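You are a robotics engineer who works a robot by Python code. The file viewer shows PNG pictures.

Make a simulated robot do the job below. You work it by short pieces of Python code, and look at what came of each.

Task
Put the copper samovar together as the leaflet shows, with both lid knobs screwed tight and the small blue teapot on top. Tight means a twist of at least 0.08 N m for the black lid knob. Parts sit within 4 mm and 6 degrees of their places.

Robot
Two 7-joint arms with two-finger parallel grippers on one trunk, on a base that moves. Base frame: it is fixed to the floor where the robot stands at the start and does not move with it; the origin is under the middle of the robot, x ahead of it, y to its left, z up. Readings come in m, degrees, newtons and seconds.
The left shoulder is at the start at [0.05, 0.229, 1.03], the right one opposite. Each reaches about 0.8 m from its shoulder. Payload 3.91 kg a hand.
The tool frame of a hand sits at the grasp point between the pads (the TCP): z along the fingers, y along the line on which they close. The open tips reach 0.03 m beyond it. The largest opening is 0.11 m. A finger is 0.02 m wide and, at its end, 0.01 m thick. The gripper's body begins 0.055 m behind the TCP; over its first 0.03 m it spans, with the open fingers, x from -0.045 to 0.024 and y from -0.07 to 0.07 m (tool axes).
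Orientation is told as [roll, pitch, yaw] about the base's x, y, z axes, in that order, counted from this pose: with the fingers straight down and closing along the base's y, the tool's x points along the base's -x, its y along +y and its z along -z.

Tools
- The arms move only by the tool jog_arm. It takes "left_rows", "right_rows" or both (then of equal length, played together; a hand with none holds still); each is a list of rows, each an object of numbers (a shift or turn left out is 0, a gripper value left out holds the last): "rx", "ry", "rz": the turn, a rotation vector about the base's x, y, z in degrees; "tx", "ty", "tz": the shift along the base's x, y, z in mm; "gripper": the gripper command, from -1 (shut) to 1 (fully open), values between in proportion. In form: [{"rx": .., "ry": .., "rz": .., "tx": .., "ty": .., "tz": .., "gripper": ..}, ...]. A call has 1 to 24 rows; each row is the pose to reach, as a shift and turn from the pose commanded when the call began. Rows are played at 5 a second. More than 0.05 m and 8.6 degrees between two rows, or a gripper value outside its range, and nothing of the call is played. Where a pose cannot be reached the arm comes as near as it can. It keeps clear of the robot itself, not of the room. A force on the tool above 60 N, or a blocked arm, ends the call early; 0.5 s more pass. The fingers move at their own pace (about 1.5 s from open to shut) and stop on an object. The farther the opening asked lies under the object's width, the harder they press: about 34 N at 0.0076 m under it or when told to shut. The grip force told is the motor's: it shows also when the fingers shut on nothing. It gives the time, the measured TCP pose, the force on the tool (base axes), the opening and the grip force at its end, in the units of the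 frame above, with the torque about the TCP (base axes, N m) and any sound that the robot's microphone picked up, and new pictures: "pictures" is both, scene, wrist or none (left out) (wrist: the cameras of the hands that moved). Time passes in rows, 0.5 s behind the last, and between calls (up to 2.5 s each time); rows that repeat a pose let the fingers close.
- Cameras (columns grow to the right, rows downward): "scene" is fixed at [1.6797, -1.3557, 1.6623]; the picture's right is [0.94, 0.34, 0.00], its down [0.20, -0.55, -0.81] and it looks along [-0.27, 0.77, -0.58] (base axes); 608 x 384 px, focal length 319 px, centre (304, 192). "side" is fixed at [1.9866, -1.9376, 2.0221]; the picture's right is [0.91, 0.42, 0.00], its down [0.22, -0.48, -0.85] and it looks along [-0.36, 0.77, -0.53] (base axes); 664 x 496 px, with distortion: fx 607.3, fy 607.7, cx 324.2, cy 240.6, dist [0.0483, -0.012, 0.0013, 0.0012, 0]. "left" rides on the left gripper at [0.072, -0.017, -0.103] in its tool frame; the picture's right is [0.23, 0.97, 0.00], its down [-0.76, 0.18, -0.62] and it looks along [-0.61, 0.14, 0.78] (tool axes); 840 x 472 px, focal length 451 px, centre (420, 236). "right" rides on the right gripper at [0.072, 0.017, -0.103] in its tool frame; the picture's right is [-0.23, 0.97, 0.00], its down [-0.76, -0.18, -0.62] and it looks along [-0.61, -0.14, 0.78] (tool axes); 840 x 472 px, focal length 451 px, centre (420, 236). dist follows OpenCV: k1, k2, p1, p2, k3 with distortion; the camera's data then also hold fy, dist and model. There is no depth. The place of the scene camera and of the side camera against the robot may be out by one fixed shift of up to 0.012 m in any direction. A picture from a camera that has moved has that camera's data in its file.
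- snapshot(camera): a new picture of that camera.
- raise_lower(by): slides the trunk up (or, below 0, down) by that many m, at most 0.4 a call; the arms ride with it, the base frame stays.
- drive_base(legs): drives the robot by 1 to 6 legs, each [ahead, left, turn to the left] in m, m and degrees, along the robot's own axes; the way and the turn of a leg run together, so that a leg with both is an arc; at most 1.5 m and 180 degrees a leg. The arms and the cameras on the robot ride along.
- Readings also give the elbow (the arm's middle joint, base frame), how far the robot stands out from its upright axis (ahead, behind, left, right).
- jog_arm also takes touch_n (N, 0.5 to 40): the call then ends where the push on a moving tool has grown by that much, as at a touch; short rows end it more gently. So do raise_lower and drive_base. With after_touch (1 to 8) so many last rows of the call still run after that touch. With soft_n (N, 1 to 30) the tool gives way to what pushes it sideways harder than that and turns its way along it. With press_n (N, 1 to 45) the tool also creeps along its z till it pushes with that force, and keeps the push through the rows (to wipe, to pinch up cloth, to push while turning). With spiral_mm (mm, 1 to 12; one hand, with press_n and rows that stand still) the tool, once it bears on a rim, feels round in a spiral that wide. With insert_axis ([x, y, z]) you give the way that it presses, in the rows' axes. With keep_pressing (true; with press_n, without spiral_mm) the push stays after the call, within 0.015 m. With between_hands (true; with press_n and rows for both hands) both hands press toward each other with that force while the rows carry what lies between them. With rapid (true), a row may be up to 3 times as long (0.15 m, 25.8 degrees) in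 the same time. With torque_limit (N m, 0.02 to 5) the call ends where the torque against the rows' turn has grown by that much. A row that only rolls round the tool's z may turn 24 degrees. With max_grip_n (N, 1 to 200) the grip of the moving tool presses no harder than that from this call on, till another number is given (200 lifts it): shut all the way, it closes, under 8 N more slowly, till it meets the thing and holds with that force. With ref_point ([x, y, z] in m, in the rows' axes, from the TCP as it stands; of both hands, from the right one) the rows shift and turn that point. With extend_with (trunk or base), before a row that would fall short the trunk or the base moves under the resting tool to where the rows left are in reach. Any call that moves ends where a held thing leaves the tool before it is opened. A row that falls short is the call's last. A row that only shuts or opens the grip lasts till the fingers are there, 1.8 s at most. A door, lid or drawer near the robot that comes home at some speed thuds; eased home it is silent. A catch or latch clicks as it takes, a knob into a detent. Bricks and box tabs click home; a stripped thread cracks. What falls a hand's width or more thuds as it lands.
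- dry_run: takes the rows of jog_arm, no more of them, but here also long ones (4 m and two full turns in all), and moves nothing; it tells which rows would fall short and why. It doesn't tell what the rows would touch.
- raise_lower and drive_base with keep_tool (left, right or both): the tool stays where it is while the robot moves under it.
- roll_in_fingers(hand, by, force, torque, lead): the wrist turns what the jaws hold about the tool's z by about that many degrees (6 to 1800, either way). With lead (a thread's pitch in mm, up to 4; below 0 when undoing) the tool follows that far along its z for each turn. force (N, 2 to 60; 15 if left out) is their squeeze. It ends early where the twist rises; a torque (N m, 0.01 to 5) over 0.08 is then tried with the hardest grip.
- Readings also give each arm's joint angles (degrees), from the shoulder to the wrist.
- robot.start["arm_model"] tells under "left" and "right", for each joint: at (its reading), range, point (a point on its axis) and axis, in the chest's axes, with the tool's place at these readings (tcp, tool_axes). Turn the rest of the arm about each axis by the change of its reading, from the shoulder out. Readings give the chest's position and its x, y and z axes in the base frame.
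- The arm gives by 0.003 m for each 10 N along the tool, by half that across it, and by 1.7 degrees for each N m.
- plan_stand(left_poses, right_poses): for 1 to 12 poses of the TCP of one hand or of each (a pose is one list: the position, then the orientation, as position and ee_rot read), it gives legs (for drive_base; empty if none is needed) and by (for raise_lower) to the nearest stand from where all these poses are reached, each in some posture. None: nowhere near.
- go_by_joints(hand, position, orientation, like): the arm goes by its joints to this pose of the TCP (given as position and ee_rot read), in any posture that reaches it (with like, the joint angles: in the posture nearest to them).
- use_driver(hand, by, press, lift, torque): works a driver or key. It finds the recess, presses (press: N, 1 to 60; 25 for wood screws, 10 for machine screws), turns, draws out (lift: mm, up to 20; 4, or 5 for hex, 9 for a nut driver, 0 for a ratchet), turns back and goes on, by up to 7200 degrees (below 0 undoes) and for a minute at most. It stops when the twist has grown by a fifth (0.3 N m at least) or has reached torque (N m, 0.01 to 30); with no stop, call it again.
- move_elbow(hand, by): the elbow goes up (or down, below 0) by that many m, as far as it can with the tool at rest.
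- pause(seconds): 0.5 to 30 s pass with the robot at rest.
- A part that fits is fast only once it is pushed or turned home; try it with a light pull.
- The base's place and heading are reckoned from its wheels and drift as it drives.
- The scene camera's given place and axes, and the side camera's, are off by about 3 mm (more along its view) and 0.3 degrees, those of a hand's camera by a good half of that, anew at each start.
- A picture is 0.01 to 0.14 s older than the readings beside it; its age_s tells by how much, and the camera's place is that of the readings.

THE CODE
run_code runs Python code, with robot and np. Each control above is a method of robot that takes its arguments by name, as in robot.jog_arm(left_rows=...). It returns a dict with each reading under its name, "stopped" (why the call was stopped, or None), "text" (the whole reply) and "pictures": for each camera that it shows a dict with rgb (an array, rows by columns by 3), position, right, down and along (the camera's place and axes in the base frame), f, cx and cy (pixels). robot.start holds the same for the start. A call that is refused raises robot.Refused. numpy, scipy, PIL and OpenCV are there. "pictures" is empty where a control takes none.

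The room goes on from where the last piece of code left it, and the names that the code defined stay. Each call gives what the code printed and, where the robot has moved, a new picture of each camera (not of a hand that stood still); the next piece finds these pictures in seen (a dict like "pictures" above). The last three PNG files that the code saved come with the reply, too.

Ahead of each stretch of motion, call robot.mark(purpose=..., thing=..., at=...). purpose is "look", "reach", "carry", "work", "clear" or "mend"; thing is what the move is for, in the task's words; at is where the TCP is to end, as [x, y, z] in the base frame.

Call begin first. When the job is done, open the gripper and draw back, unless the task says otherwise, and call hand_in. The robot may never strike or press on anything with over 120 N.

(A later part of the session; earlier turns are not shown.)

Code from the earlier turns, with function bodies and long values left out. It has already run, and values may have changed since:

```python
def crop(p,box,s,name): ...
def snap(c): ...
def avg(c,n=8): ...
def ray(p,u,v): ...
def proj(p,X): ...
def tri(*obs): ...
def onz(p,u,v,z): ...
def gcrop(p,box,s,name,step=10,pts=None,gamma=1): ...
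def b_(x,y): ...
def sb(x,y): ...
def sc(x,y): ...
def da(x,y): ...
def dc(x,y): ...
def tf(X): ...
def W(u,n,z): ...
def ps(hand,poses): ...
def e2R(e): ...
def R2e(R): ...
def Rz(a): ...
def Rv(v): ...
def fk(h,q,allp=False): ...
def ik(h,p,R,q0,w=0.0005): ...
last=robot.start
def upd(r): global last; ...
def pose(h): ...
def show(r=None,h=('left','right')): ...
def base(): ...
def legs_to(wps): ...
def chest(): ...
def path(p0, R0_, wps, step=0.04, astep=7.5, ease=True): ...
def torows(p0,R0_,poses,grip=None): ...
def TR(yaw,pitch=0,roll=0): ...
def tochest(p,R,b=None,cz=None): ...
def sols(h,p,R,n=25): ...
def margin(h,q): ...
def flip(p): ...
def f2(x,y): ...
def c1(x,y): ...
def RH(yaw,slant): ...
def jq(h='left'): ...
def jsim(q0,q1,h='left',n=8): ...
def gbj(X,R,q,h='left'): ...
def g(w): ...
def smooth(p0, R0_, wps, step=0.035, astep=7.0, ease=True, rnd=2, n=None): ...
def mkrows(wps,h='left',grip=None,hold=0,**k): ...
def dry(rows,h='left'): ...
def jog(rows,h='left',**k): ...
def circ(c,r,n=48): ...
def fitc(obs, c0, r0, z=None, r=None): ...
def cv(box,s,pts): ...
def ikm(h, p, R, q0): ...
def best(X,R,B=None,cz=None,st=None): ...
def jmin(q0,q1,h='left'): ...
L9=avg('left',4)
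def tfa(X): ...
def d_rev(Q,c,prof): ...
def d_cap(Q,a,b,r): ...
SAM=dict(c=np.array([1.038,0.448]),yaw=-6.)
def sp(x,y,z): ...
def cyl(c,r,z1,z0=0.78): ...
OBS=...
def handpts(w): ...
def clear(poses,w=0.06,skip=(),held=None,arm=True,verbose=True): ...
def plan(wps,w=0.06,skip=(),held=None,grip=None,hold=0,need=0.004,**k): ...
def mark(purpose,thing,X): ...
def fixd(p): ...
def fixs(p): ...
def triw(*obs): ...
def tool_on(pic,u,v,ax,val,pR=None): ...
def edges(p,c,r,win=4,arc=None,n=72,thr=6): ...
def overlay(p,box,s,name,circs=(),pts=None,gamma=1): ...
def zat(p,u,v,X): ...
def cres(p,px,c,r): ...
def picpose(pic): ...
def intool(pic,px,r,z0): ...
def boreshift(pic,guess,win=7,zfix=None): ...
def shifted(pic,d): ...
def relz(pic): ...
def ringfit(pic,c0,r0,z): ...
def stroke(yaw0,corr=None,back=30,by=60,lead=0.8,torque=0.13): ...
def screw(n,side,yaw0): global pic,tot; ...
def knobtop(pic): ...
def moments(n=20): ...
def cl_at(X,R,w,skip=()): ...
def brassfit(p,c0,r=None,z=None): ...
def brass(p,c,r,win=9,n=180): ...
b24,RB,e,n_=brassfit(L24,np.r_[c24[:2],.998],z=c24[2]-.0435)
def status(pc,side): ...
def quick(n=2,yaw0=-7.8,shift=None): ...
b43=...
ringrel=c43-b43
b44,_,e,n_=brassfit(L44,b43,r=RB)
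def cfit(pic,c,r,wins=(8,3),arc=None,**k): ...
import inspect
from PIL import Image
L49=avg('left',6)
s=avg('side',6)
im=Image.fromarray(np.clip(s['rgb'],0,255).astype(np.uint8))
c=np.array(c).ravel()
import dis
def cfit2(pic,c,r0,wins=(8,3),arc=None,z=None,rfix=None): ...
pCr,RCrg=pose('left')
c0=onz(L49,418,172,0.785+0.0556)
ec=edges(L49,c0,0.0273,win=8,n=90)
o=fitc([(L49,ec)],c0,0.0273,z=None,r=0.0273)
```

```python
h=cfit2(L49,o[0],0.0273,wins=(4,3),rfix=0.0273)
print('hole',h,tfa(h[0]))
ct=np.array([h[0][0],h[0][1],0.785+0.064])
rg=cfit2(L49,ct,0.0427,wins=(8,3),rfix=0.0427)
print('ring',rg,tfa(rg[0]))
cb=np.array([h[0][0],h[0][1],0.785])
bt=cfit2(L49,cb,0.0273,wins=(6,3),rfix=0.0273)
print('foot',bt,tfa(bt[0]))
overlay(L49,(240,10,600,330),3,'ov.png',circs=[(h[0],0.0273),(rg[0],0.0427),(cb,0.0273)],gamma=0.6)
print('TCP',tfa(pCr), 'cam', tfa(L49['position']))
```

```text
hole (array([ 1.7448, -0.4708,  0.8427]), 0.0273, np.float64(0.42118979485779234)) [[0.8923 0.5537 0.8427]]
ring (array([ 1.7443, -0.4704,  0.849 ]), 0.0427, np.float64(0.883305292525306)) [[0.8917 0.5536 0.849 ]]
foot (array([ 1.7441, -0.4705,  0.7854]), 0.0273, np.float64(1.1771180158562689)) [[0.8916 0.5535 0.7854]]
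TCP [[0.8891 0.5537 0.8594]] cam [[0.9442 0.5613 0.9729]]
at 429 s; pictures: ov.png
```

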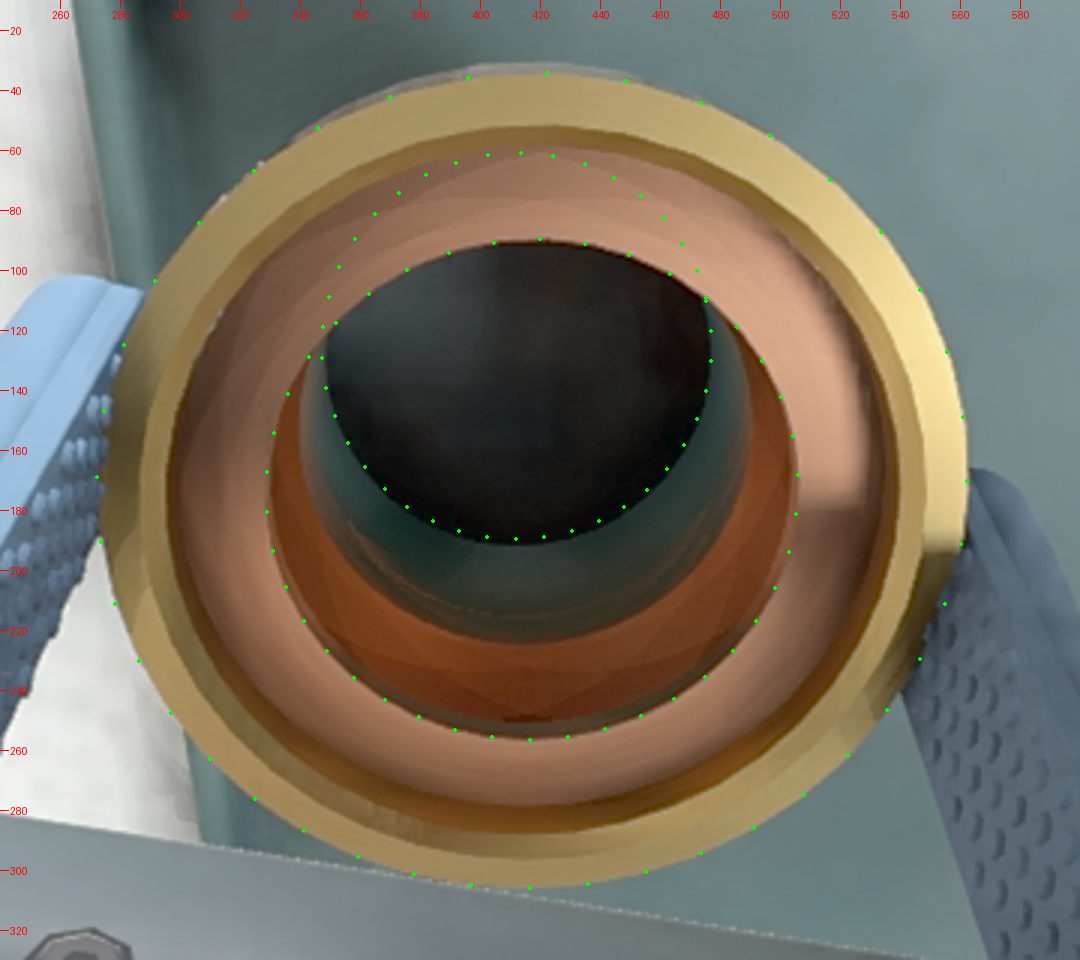

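```python
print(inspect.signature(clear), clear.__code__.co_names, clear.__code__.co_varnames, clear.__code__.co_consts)
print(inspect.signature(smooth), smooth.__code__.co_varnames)
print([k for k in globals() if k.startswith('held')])
for k in [k for k in globals() if k.startswith('held')]:
    v=globals()[k]; print(k,type(v),np.shape(v) if not callable(v) else '')
dis.dis(clear)
```

```text
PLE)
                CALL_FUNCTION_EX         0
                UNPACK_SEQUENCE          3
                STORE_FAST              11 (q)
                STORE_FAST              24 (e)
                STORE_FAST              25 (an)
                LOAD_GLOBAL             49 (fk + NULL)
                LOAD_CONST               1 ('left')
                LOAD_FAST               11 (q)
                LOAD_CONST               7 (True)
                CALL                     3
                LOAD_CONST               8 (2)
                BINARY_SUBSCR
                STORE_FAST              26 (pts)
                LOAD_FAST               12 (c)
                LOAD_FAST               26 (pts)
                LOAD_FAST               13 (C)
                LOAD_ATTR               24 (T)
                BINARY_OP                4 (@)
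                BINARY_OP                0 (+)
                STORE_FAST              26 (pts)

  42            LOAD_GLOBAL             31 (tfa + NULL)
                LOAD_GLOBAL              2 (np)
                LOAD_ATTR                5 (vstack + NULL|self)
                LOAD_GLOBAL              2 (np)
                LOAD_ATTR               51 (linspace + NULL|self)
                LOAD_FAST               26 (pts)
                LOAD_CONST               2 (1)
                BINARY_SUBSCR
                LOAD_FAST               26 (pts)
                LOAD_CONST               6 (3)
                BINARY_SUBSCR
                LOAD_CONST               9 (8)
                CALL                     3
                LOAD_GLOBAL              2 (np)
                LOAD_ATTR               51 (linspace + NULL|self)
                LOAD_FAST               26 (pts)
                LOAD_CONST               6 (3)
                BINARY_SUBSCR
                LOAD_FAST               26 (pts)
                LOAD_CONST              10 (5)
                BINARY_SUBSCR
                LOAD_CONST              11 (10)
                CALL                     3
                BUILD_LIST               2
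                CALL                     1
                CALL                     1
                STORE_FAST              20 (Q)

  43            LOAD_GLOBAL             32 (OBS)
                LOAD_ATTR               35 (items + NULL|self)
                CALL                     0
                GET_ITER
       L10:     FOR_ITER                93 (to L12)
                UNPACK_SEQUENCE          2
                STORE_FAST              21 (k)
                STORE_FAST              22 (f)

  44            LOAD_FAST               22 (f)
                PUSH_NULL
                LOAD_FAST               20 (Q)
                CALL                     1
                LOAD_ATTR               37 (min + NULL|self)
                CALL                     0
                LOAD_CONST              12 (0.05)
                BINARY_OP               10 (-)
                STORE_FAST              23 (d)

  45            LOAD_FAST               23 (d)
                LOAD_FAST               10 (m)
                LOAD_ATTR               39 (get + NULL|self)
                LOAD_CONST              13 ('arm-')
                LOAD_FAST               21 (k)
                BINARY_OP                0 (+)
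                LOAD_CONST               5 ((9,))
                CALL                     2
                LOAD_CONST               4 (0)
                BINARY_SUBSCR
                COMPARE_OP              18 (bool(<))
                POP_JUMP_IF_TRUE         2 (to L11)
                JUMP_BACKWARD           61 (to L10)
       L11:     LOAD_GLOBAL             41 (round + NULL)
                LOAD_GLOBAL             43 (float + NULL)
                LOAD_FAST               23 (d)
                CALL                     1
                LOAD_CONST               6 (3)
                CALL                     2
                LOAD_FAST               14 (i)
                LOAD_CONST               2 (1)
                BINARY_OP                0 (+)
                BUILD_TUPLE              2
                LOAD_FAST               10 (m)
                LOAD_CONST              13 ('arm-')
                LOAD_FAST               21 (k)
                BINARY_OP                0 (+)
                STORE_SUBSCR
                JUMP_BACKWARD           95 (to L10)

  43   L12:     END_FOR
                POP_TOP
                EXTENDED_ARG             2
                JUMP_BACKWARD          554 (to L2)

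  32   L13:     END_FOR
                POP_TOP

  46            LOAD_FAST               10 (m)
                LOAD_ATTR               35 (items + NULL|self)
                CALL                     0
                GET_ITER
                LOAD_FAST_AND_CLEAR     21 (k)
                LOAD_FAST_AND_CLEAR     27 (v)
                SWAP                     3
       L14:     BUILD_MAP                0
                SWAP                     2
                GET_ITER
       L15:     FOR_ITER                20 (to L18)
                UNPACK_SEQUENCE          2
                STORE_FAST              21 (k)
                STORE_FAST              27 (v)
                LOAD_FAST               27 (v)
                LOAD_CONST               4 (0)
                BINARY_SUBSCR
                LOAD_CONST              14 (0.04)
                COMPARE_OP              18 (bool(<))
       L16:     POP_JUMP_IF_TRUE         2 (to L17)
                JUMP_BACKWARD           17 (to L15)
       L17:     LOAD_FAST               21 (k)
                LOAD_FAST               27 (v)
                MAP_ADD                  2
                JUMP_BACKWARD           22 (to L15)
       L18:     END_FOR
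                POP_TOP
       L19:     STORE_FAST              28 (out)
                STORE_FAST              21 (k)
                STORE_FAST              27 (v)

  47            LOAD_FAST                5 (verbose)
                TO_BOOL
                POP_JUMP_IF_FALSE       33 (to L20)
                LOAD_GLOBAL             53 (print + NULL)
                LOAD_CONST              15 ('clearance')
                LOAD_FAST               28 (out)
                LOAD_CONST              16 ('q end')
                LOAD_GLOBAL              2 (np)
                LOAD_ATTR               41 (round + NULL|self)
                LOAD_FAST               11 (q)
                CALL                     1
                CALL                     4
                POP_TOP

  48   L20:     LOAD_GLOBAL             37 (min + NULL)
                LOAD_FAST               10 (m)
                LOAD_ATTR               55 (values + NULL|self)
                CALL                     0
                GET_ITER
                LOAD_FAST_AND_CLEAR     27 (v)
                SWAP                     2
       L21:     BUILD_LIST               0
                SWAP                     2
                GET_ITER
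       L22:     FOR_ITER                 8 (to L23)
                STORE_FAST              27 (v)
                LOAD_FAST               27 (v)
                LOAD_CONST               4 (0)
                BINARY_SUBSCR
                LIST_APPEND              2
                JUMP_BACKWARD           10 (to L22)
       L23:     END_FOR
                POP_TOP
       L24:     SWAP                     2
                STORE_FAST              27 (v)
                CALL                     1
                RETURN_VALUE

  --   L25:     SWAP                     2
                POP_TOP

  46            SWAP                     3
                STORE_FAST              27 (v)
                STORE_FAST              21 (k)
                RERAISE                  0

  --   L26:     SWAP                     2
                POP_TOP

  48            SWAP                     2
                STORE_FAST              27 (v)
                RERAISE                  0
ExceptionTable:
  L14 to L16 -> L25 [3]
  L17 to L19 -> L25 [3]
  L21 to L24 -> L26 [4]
at 429 s; pictures: none, as the robot has not moved
```

```python
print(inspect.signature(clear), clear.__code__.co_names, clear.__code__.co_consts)
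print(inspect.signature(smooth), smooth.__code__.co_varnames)
for k in [k for k in globals() if k.startswith('held')]:
    v=globals()[k]; print(k,type(v),np.shape(v) if not callable(v) else '', (np.round(np.array(v).min(0),3),np.round(np.array(v).max(0),3)) if not callable(v) else '')
```

```text
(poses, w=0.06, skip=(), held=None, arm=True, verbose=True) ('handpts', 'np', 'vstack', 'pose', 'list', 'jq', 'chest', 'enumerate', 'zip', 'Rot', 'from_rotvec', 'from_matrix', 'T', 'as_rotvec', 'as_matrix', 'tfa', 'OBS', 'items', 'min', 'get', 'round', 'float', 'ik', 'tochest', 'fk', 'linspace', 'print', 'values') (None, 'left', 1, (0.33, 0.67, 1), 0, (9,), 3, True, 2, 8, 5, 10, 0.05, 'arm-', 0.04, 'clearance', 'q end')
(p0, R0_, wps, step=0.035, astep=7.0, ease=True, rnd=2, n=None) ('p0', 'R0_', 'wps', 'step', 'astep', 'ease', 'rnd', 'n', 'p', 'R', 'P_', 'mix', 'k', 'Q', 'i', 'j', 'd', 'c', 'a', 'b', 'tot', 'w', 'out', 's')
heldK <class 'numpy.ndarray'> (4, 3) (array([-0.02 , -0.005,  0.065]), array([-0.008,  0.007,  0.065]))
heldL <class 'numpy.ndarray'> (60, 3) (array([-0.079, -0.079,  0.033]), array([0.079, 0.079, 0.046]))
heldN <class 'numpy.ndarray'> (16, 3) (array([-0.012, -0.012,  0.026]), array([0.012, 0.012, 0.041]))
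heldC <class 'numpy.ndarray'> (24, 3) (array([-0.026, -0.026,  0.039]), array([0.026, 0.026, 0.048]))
at 429 s; pictures: none, as the robot has not moved
```

```python
pCr,RCrg=pose('left')
axC=np.array([1.7445,-0.4706])
footT=RCrg.T@(np.array([*axC,0.785])-pCr)
holeT=RCrg.T@(np.array([*axC,0.8427])-pCr)
ringT=RCrg.T@(np.array([*axC,0.849])-pCr)
upT=RCrg.T@np.array([0,0,1.])
a=np.linspace(0,2*np.pi,20,endpoint=False)
def ringpts(c,r): return np.c_[c[0]+r*np.cos(a),c[1]+r*np.sin(a),np.full(len(a),c[2])]
heldCr=(np.vstack([ringpts([*axC,0.785],0.034),ringpts([*axC,0.815],0.033),ringpts([*axC,0.845],0.043)])-pCr)@RCrg
OBS.pop('crown',None)
chim=(np.array(b43)+np.array(b44))/2+np.array(ringrel)
print('chim',chim,tfa(chim))
R=RCrg
Xh=np.array([chim[0],chim[1],1.072])-R@footT
print(tfa(Xh))
wps=[(pCr+[0,0,.025],R),(W(0.865,0.553,0.97),R),(W(0.872,0.535,1.09),R),(W(0.95,0.49,1.152),R),(Xh,R)]
rows=plan(wps=wps,w=0.086,held=heldCr,skip=('table',))
print(len(rows) if rows else rows)
for r_ in rows: print({k:round(v,1) for k,v in r_.items()})
```

```text
chim [ 1.8013 -0.6482  1.0418] [[1.0454 0.4476 1.0418]]
[[1.0425 0.4476 1.1464]]
clearance {'body': (0.012, 14), 'handles': (0.023, 5)} q end [  3. 123. -26.  59. -44.  84. -50.]
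15 rows: every row is in reach
15
{'tx': -0.2, 'ty': 0.2, 'tz': 16.3, 'rx': 0.0, 'ry': 0.0, 'rz': 0.0}
{'tx': -4.5, 'ty': 3.3, 'tz': 43.4, 'rx': 0.0, 'ry': 0.0, 'rz': 0.0}
{'tx': -11.4, 'ty': 8.3, 'tz': 74.9, 'rx': 0.0, 'ry': 0.0, 'rz': 0.0}
{'tx': -17.0, 'ty': 10.5, 'tz': 106.9, 'rx': 0.0, 'ry': 0.0, 'rz': 0.0}
{'tx': -20.5, 'ty': 9.1, 'tz': 139.2, 'rx': 0.0, 'ry': 0.0, 'rz': 0.0}
{'tx': -22.3, 'ty': 4.8, 'tz': 171.4, 'rx': 0.0, 'ry': 0.0, 'rz': 0.0}
{'tx': -22.8, 'ty': -2.0, 'tz': 203.1, 'rx': 0.0, 'ry': 0.0, 'rz': 0.0}
{'tx': -19.3, 'ty': -16.0, 'tz': 232.1, 'rx': 0.0, 'ry': 0.0, 'rz': 0.0}
{'tx': -11.4, 'ty': -37.3, 'tz': 255.2, 'rx': 0.0, 'ry': 0.0, 'rz': 0.0}
{'tx': -0.9, 'ty': -62.4, 'tz': 273.1, 'rx': 0.0, 'ry': 0.0, 'rz': 0.0}
{'tx': 11.6, 'ty': -89.9, 'tz': 285.1, 'rx': 0.0, 'ry': 0.0, 'rz': 0.0}
{'tx': 25.8, 'ty': -118.6, 'tz': 290.3, 'rx': 0.0, 'ry': 0.0, 'rz': 0.0}
{'tx': 40.9, 'ty': -147.4, 'tz': 288.9, 'rx': 0.0, 'ry': 0.0, 'rz': 0.0}
{'tx': 51.5, 'ty': -167.6, 'tz': 287.6, 'rx': 0.0, 'ry': 0.0, 'rz': 0.0}
{'tx': 56.8, 'ty': -177.6, 'tz': 287.0, 'rx': 0.0, 'ry': 0.0, 'rz': 0.0}
at 429 s; pictures: scene, side
```

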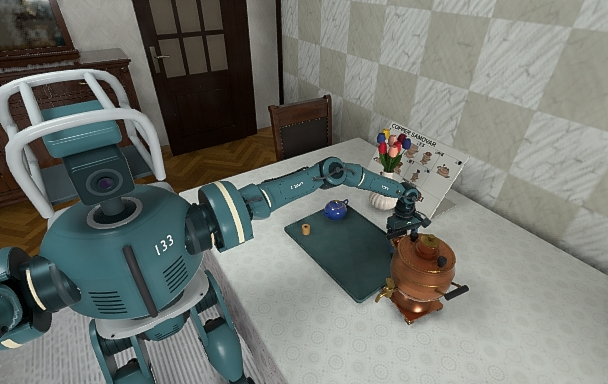

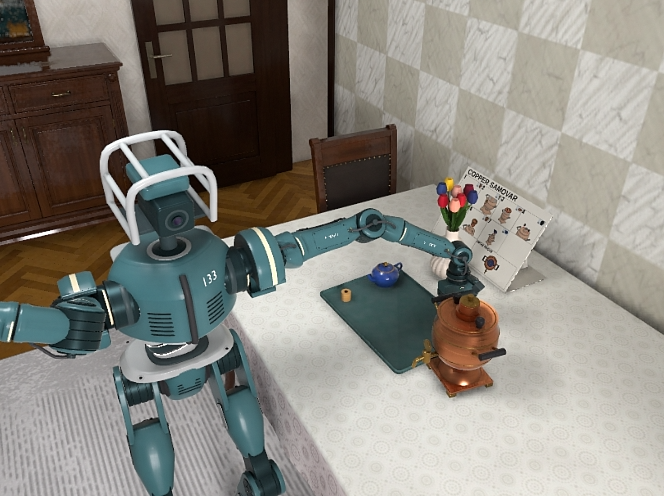

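```python
mark('carry','crown',Xh-np.array([0,0,0.056]))
jog(rows)
L50=avg('left',6)
Image.fromarray(np.clip(L50['rgb'],0,255).astype(np.uint8)).save('L50.png')
```

```text
t 432.1 stopped: None | base [1.1316, -1.0017, -37.3] chest z 1.1534
  left [1.7985, -0.6464, 1.1475] [0.1, 10.0, 132.3] F [-0.9, 0.0, -0.5] M [-0.01, 0.01, 0.01] w 0.0843 28.1 q [5.9, 120.5, -22.0, 59.5, -49.1, 86.8, -47.4]
  extra {"left joints allow a turn about the tool's z of": [130.0, -250.0]}
  table frame [1.042 0.447 1.148]
at 432 s; pictures: scene, left, side, L50.png
```

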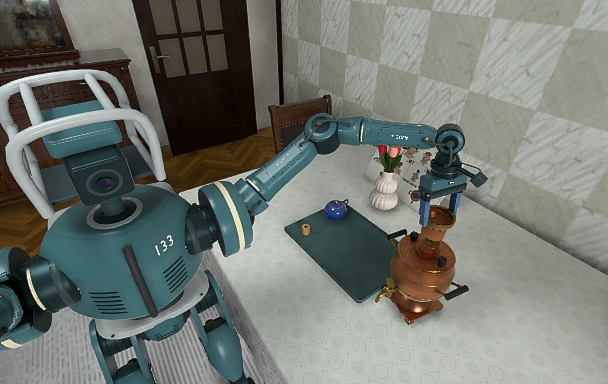

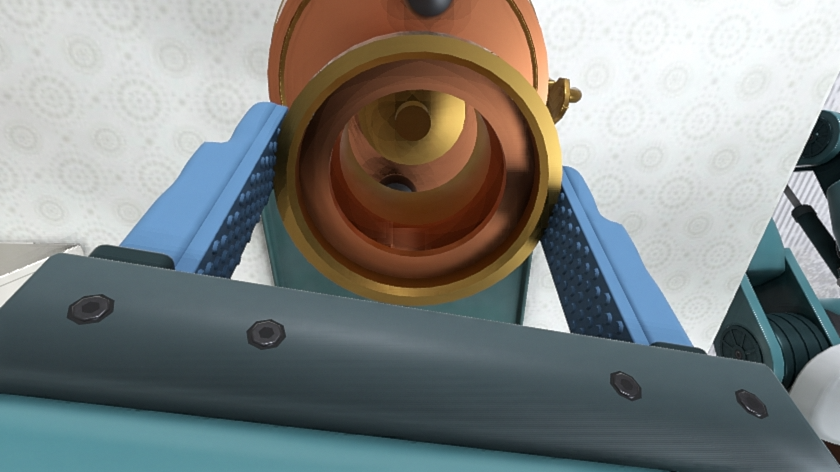

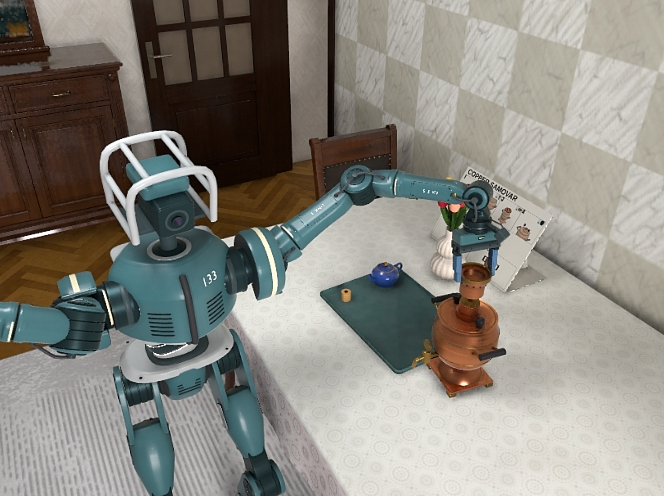

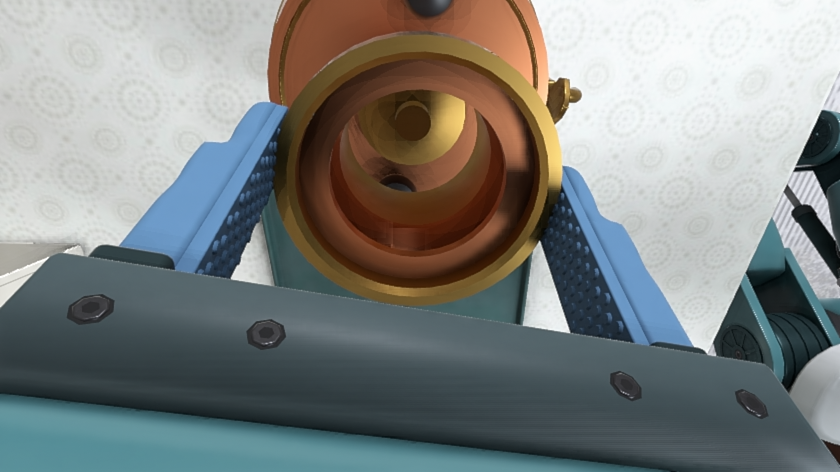

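```python
p,R=picpose(L50)
print(p,pose('left')[0])
foot=p+R@footT; hole=p+R@holeT
print('foot',tfa(foot),'hole',tfa(hole))
hh=cfit2(L50,hole,0.0273,wins=(3,2),rfix=0.0273); print('hole fit',tfa(hh[0]),hh[2])
kt=onz(L50,413,120,1.061); print('knob top',tfa(kt))
kf=cfit2(L50,kt,0.0085,wins=(4,2),z=1.061); print('knob fit',tfa(kf[0]),kf[1:])
c0=np.array([kt[0],kt[1],1.044])
for z in (1.0415,1.044,1.047):
    cf=cfit2(L50,[kt[0],kt[1],z],0.0257,wins=(6,3),z=z); print('cap',z,tfa(cf[0]),cf[1:])
try:
    b50=brassfit(L50,b44,r=RB); print(b50, tfa(b50[0]) )
except Exception as e: print(e)
overlay(L50,(320,70,510,220),5,'ov.png',circs=[(kf[0],kf[1]),(cf[0],cf[1]),(foot,0.0273)],gamma=0.7)
```

```text
[ 1.7983 -0.6463  1.1461] [ 1.7985 -0.6464  1.1475]
foot [[1.0448 0.4471 1.0717]] hole [[1.0447 0.4471 1.1294]]
hole fit [[1.0452 0.4474 1.1302]] 0.4527242143531433
knob top [[1.0464 0.4471 1.061 ]]
knob fit [[1.0456 0.4474 1.061 ]] (np.float64(0.008681690094863085), np.float64(0.7649080046131437))
cap 1.0415 [[1.0455 0.4474 1.0415]] (np.float64(0.026795362549322074), np.float64(1.0045001145247119))
cap 1.044 [[1.0459 0.4474 1.044 ]] (np.float64(0.026397610473059628), np.float64(0.9701981991143527))
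cap 1.047 [[1.0467 0.4476 1.047 ]] (np.float64(0.02608563615724271), np.float64(0.9784960834011236))
(array([ 1.7993, -0.6476,  0.9981]), np.float64(0.07143473640471236), np.float64(0.10856814931670977), 28) [[1.0434 0.4468 0.9981]]
at 432 s; pictures: ov.png
```

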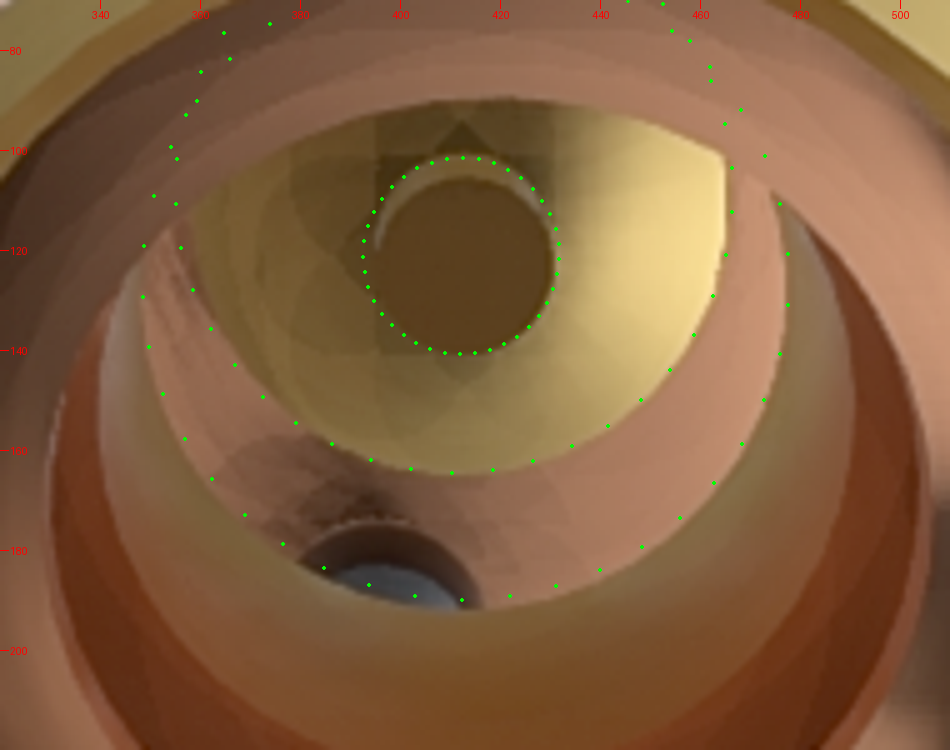

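```python
p,R=pose('left')
d=(W(0.0006,0.0003,0)-W(0,0,0))*1000
rows=[]
for i,z in enumerate([5,10,15,20,24,28,32,36,40,44,48,51,54,56,58,60,62]):
    k=min(1,(i+1)/2)
    rows.append(dict(tx=d[0]*k,ty=d[1]*k,tz=-z))
mark('carry','crown',p+np.array([d[0]/1000,d[1]/1000,-0.057]))
jog(rows,touch_n=3)
print(last['text'])
L51=avg('left',6)
p,R=picpose(L51); print('foot',tfa(p+R@footT))
```

```text
t 436.0 stopped: stopped in row 17 (left hand): the force on the tool changed by as much as was asked; the commanded pose now lies on the row's line, as far along as the tool got | base [1.1316, -1.0017, -37.3] chest z 1.1534
  left [1.7994, -0.6466, 1.0897] [0.1, 10.0, 132.3] F [0.4, -1.2, 0.7] M [0.02, 0.0, 0.01] w 0.0842 27.9 q [10.3, 116.8, -28.9, 65.7, -51.7, 79.5, -45.7]
  extra {"left joints allow a turn about the tool's z of": [130.0, -260.0], 'stopped in row 17 (left hand)': "the force on the tool changed by as much as was asked; the commanded pose now lies on the row's line, as far along as the tool got"}
  table frame [1.043 0.448 1.09 ]
time_s: 436.0
left_position: [1.7994, -0.6466, 1.0897]
left_ee_rot: [0.1, 10.0, 132.3]
left_force: [0.4, -1.2, 0.7]
left_moment: [0.02, 0.0, 0.01]
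left_grip_width: 0.0842
left_grasp_force: 27.9
left_joint angles: [10.3, 116.8, -28.9, 65.7, -51.7, 79.5, -45.7]
left_elbow: [1.4764, -0.6208, 1.2839]
right_position: [1.0501, -1.5755, 1.2538]
right_ee_rot: [0.0, 0.0, -37.3]
right_force: [-1.2, -0.4, 0.1]
right_moment: [0.01, 0.0, -0.01]
right_grip_width: 0.11
right_grasp_force: 0.0
right_joint angles: [120.1, -2.2, 64.9, 89.0, 57.5, 113.1, 79.5]
right_elbow: [1.2397, -1.3811, 1.3147]
left joints allow a turn about the tool's z of: [130.0, -260.0]
trunk travel left (down, up): [-0.373, 0.13]
robot x, y, heading: [1.1316, -1.0017, -37.3]
stands out: [0.395, 0.295, 0.75, 0.576]
chest position: [1.1325, -1.0032, 1.1534]
chest axes: [[0.7952, -0.6063, 0.0], [0.6063, 0.7952, 0.0001], [0.0, -0.0001, 1.0]]
stopped in row 17 (left hand): the force on the tool changed by as much as was asked; the commanded pose now lies on the row's line, as far along as the tool got
foot [[1.0447 0.4485 1.0153]]
at 436 s; pictures: scene, left, side
```

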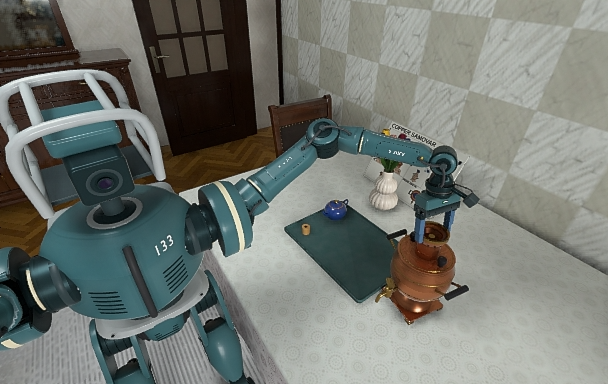

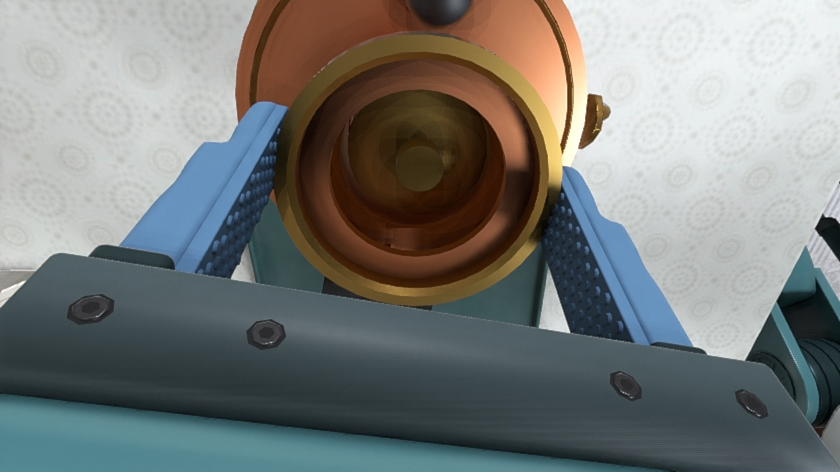

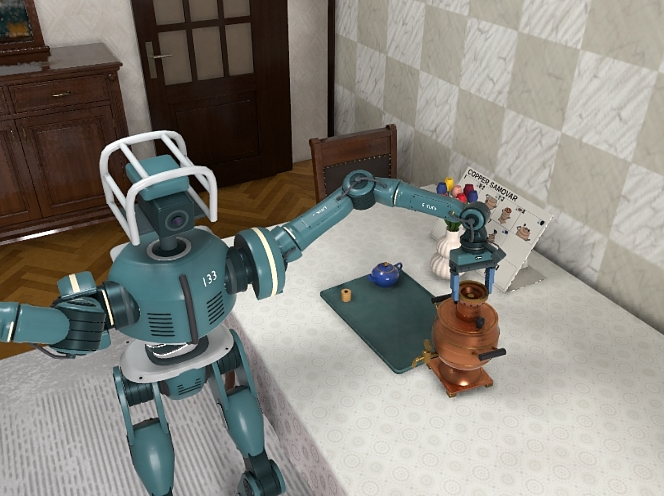

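```python
names=[k for k in globals() if k[0]=='L' and k[1:].isdigit()]
names=sorted(names,key=lambda s:int(s[1:]))
P0=W(0.575,0.495,0.83)
vis=[]
for k in names:
    pic=globals()[k]
    try:
        uv=np.array(proj(pic,P0)).ravel()
        dd=(P0-np.array(pic['position']))@np.array(pic['along'])
        if dd>0 and -20<uv[0]<860 and -20<uv[1]<490:
            print(k,uv.round(),round(dd,3),tfa(pic['position']))
            vis.append((k,uv,dd))
    except Exception as e: print(k,e)
tiles=[]
for k,uv,dd in vis:
    pic=globals()[k]; hw=int(0.11*451/dd)
    im=Image.fromarray(np.clip(pic['rgb'],0,255).astype(np.uint8)).crop((int(uv[0]-hw),int(uv[1]-hw),int(uv[0]+hw),int(uv[1]+hw))).resize((300,300),Image.LANCZOS)
    from PIL import ImageDraw
    ImageDraw.Draw(im).text((3,3),k,fill=(255,0,0)); tiles.append(im)
n=len(tiles); cols=5; rws=(n+cols-1)//cols
M=Image.new('RGB',(cols*300,rws*300))
for i,t in enumerate(tiles): M.paste(t,((i%cols)*300,(i//cols)*300))
M.save('tiles.png')
```

```text
L9 [190. 133.] 0.274 [[0.6869 0.5041 1.1227]]
L20 [ 75. 256.] 0.508 [[1.0901 0.5057 1.2099]]
L21 [ 60. 277.] 0.492 [[1.0956 0.5055 1.1879]]
L22 [ 27. 315.] 0.45 [[1.0949 0.5063 1.1329]]
L23 [ 27. 313.] 0.45 [[1.0944 0.5048 1.1344]]
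L24 [ 64. 275.] 0.497 [[1.0954 0.5056 1.1927]]
L25 [101. 391.] 0.247 [[0.8323 0.6113 0.9698]]
L26 [ 52. 477.] 0.214 [[0.8318 0.6138 0.9265]]
L27 [ 42. 479.] 0.21 [[0.8312 0.6107 0.9247]]
L28 [359. 368.] 0.572 [[1.0672 0.4638 1.174 ]]
L29 [353. 384.] 0.552 [[1.0651 0.4605 1.1499]]
L30 [353. 389.] 0.547 [[1.066  0.4615 1.1428]]
L31 [523. 384.] 0.538 [[1.06   0.4259 1.1405]]
L35 [348. 409.] 0.639 [[1.1728 0.4475 1.1755]]
L36 [345. 424.] 0.622 [[1.1731 0.4459 1.1536]]
L37 [343. 429.] 0.617 [[1.1733 0.4451 1.1477]]
L38 [347. 431.] 0.612 [[1.1691 0.4496 1.1458]]
L39 [533. 432.] 0.6 [[1.1631 0.4132 1.1427]]
L40 [325. 343.] 0.231 [[0.7525 0.5704 0.9764]]
L41 [308. 421.] 0.198 [[0.7528 0.5719 0.9344]]
L42 [305. 418.] 0.197 [[0.7519 0.57   0.9343]]
L43 [ 83. 273.] 0.514 [[1.097  0.5023 1.2045]]
L44 [ 79. 278.] 0.505 [[1.0946 0.5038 1.1944]]
L45 [ 73. 285.] 0.494 [[1.0927 0.5016 1.182 ]]
L50 [359. 416.] 0.624 [[1.097  0.4549 1.2602]]
L51 [357. 453.] 0.575 [[1.0967 0.4562 1.2039]]
at 436 s; pictures: tiles.png
```

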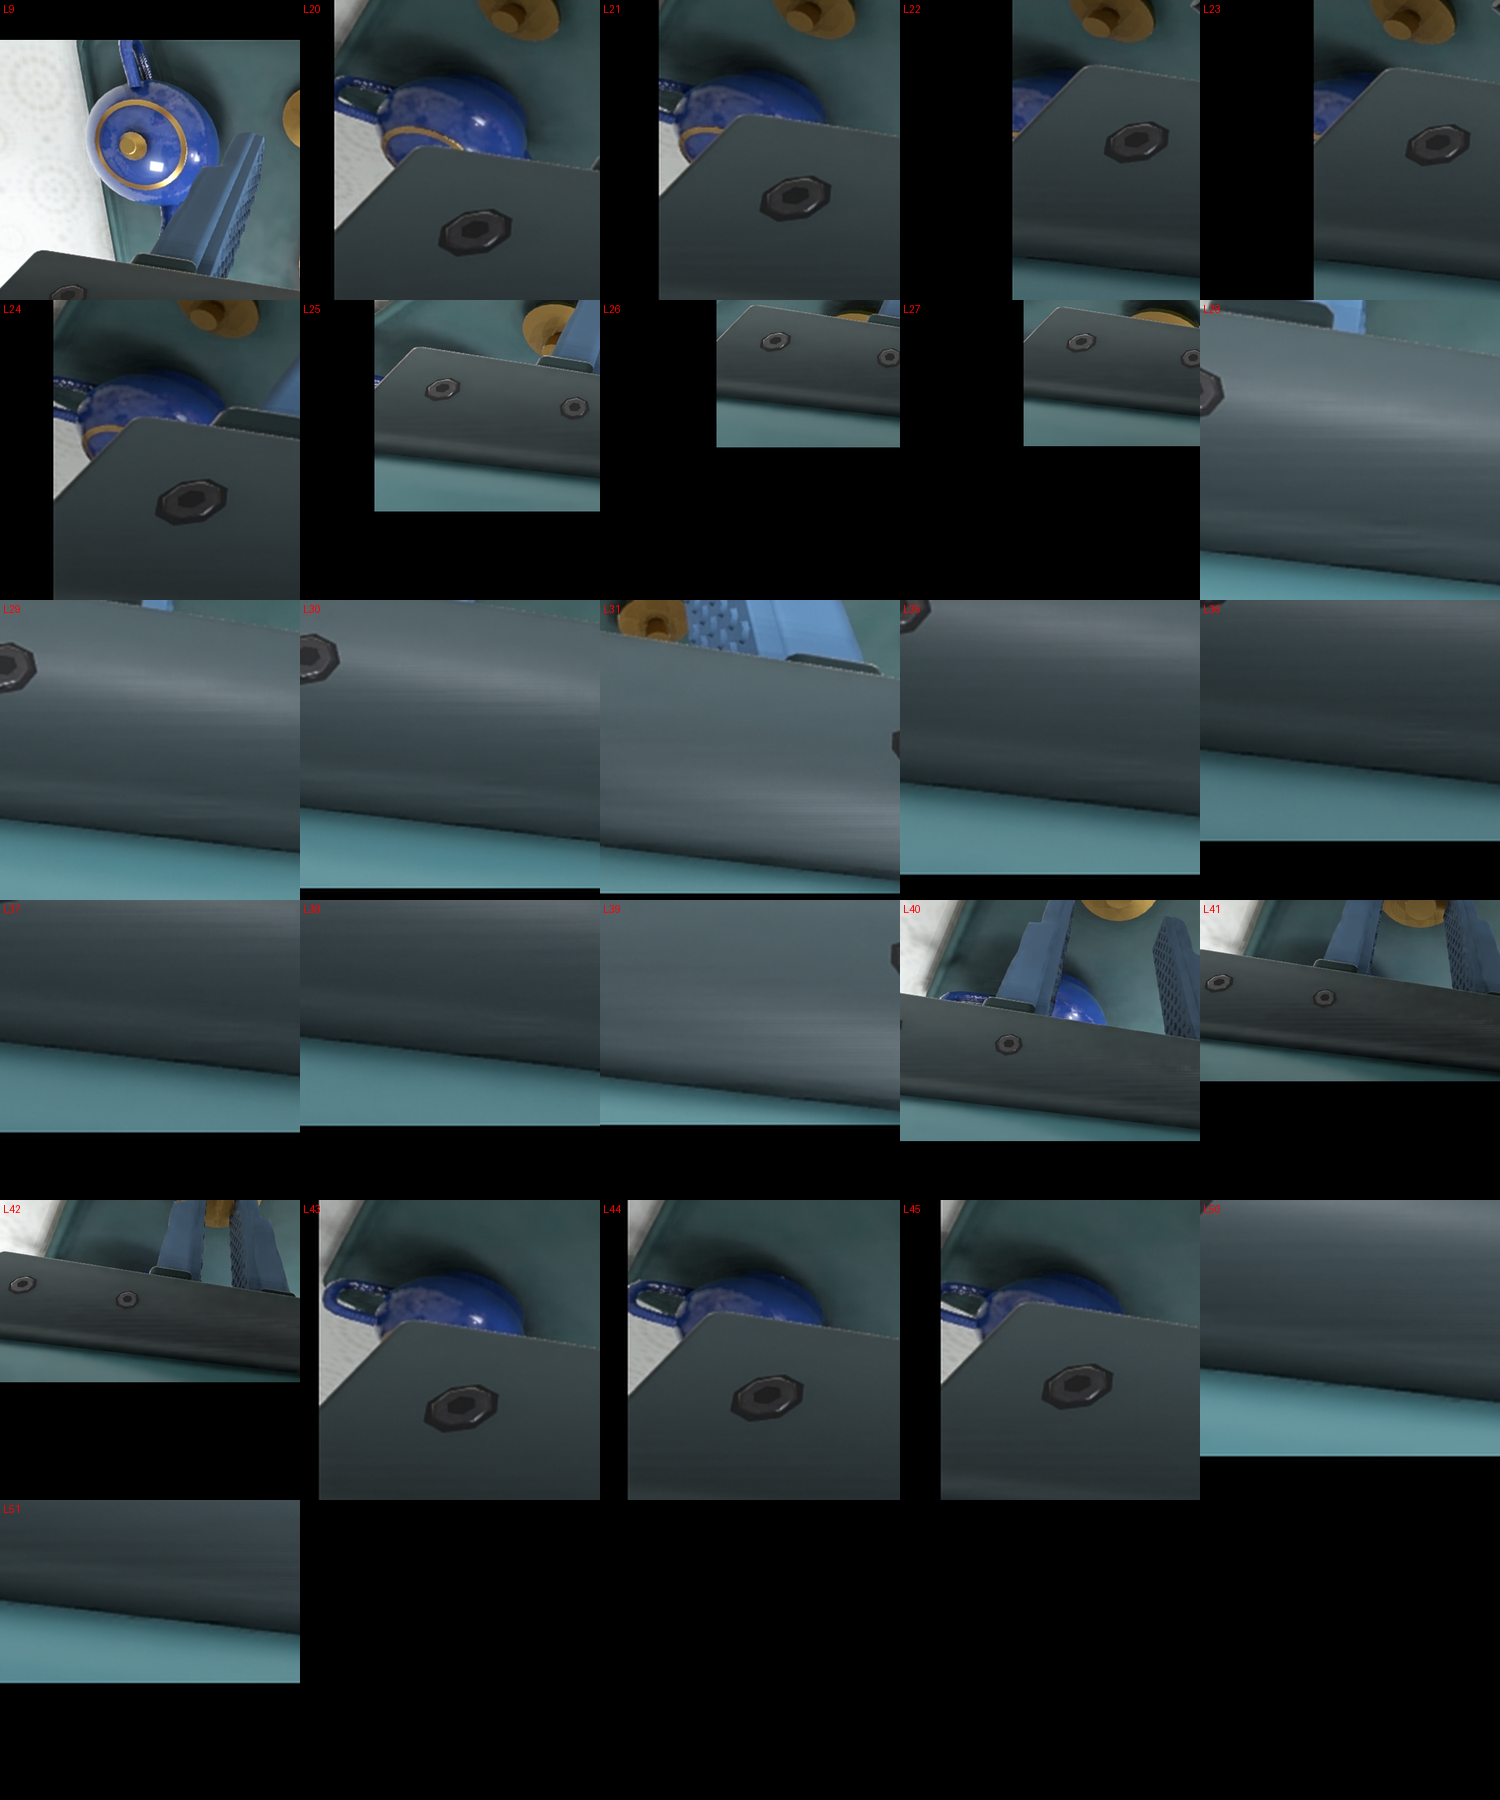

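```python
gcrop(L9,(70,0,310,270),4,'a.png',step=20,gamma=0.7)
S=avg('side',16); S=fixd(S) if callable(fixd) else S
Sc=avg('scene',16); Sc=fixs(Sc) if callable(fixs) else Sc
print(proj(S,P0),proj(Sc,P0))
gcrop(S,(360,250,412,298),18,'b.png',step=5,gamma=0.8)
gcrop(Sc,(316,192,358,226),22,'c.png',step=5,gamma=0.8)
```

```text
[384.7005 271.0624] [334.8638 207.2681]
at 436 s; pictures: a.png, b.png, c.png
```

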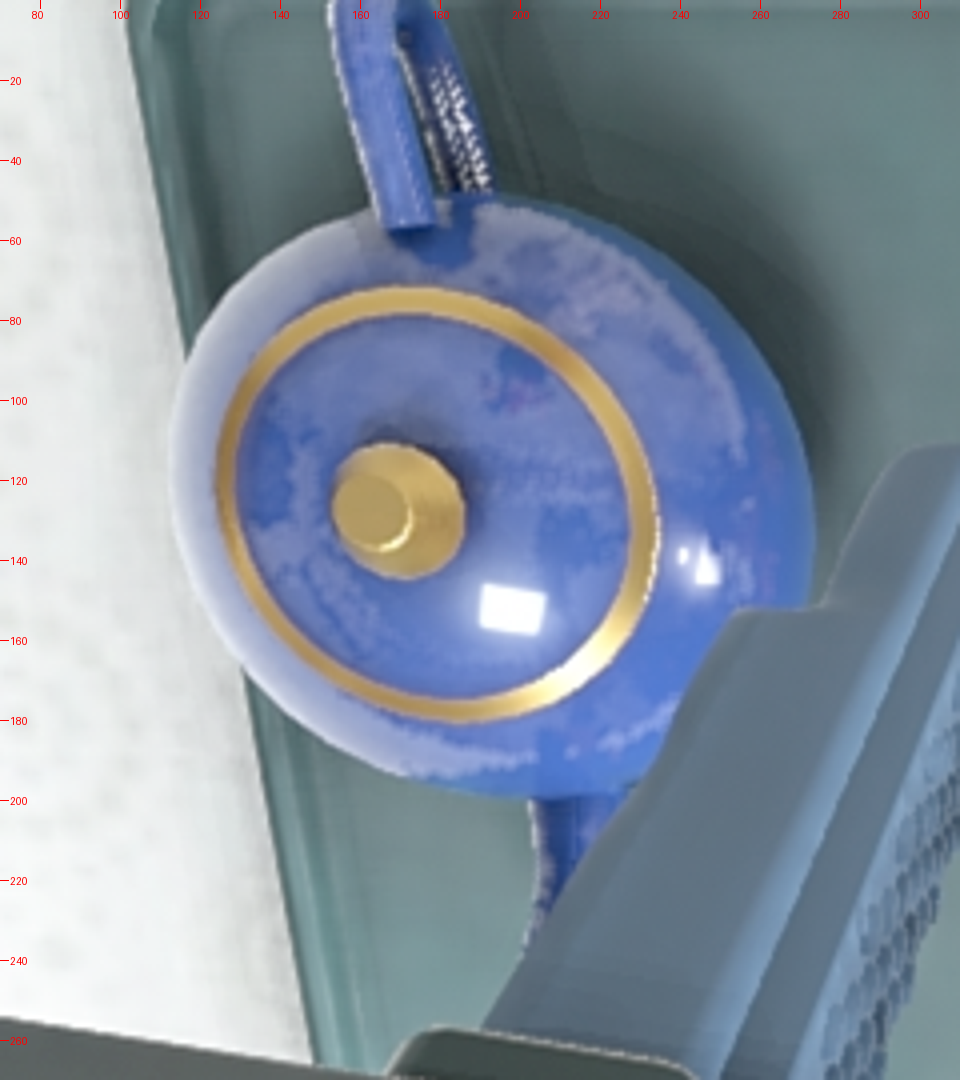

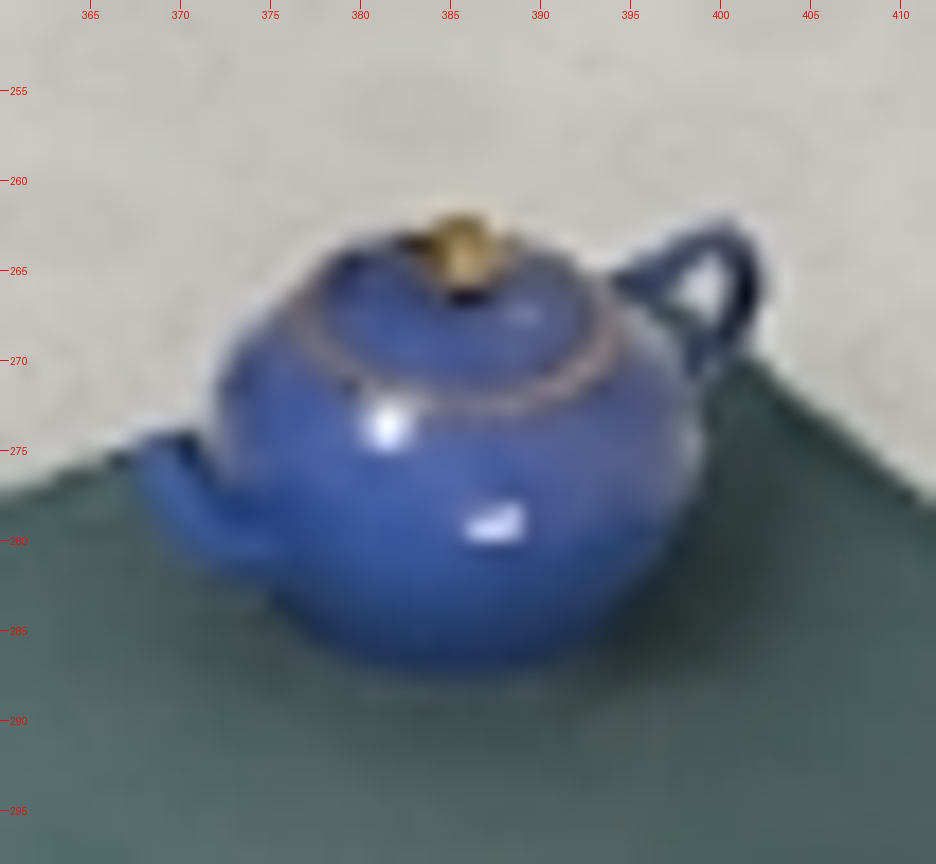

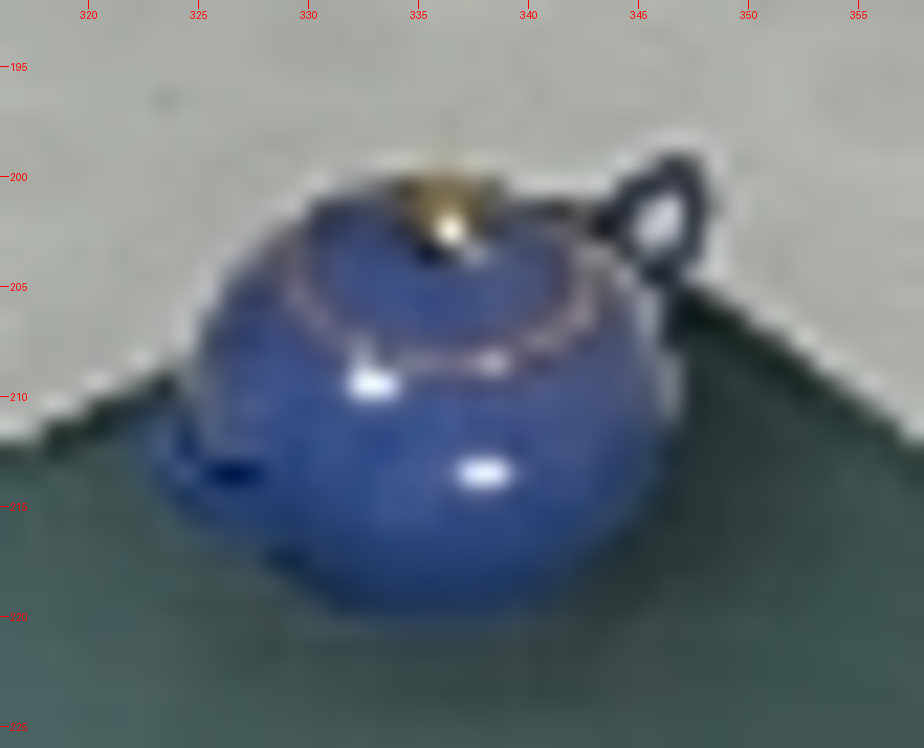

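```python
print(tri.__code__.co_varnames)
r1=tri((L9,162.7,127.8),(S,385.6,262.8),(Sc,336.2,200.2)); print(r1, tfa(r1[0]) if isinstance(r1,tuple) else tfa(r1))
for z in (0.85,0.855,0.86,0.865,0.87):
    print(z,'L9',tf(onz(L9,162.7,127.8,z)),'side',tf(onz(S,385.6,262.8,z)),'scene',tf(onz(Sc,336.2,200.2,z)))
for z in (0.835,0.84,0.845,0.85):
    c=onz(L9,179,125.5,z)
    o=cfit2(L9,c,0.0295,wins=(4,2),z=z)
    print(z,tfa(o[0]),o[1:], 'side centre',tf(onz(S,385.3,268.2,z)))
print('spout tip side', [tf(onz(S,369.3,274.8,z)) for z in (0.83,0.84,0.85)])
print('handle top side', [tf(onz(S,400,263,z)) for z in (0.83,0.84,0.85)])
print('handle L9', [tf(onz(L9,172,56,z)) for z in (0.83,0.84,0.85)], [tf(onz(L9,160,5,z)) for z in (0.83,0.84,0.85)])
```

```text
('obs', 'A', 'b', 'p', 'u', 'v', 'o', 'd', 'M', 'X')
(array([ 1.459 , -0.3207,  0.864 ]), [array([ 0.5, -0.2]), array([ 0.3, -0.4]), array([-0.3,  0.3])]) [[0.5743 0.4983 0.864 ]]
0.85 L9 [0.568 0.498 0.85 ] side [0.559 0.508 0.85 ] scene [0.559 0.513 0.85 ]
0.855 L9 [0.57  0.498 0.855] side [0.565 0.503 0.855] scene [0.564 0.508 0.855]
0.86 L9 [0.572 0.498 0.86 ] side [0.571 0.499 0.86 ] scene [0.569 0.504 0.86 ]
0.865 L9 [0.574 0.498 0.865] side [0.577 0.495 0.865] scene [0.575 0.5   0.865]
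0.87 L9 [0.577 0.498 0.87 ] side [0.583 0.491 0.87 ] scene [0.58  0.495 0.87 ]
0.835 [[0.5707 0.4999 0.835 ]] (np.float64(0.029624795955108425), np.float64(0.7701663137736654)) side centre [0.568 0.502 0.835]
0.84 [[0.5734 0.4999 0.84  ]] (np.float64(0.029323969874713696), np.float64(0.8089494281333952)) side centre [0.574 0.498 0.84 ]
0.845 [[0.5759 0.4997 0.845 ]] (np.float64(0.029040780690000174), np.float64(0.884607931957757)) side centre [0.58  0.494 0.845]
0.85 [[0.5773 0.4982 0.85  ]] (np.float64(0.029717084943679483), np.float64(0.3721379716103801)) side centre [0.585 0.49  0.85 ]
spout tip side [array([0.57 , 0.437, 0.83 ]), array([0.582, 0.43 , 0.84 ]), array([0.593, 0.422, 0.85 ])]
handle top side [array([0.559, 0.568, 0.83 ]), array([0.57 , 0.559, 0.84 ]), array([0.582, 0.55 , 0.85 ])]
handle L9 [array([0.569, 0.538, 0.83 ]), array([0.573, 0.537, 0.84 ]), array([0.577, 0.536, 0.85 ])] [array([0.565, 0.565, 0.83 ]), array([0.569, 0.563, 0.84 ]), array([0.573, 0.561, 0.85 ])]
at 436 s; pictures: none, as the robot has not moved
```

```python
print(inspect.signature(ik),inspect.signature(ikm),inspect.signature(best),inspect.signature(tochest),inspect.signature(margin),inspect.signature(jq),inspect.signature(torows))
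cc=np.array([1.0452,0.4474])
OBS['crown']=cyl(cc,0.043,1.080,1.015)
print(OBS['crown'](np.array([[1.0452,0.4474,1.09],[1.1,0.4474,1.06]])))
p,R=pose('left')
for yawg,sl in [(-86.4,90),(-86.4,100),(-86.4,80),(93.6,90),(93.6,80)]:
    print('==',yawg,sl)
    Rg=RH(yawg,sl); Rp=RH(yawg+78.8,sl)
    ps=smooth(p,R,[(p+[0,0,0.04],R),(W(0.95,0.46,1.15),RH(-10+(yawg+10)*0.2,80+(sl-80)*0.2)),(W(0.65,0.49,1.02),Rg),(W(0.574,0.499,0.92),Rg),(W(0.574,0.499,0.83),Rg),(W(0.574,0.499,0.93),Rg),(W(0.85,0.46,1.17),RH(yawg+60,sl)),(W(1.045,0.447,1.15),Rp),(W(1.045,0.447,1.115),Rp)],step=0.04)
    q=np.array(jq('left')); 
    out=[]
    for i,(pp,RR) in enumerate(ps):
        q,e,an=ik('left',*tochest(pp,RR),q) if False else (q,0,0)
    try:
        clear(ps,w=0.11,skip=('pot',))
    except Exception as e: print('err',e)
```

```text
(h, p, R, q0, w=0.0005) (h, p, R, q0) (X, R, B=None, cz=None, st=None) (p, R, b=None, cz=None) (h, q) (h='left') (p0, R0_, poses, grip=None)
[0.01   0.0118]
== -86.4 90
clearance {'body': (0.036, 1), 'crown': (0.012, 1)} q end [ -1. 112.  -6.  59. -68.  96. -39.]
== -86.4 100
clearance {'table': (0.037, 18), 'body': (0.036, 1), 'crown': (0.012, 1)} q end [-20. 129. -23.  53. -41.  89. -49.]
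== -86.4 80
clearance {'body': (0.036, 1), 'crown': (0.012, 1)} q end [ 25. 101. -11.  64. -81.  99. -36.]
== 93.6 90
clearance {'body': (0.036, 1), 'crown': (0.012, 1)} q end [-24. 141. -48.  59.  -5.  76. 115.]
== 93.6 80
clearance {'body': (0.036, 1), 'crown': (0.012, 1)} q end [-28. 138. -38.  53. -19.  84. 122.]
at 436 s; pictures: none, as the robot has not moved
```

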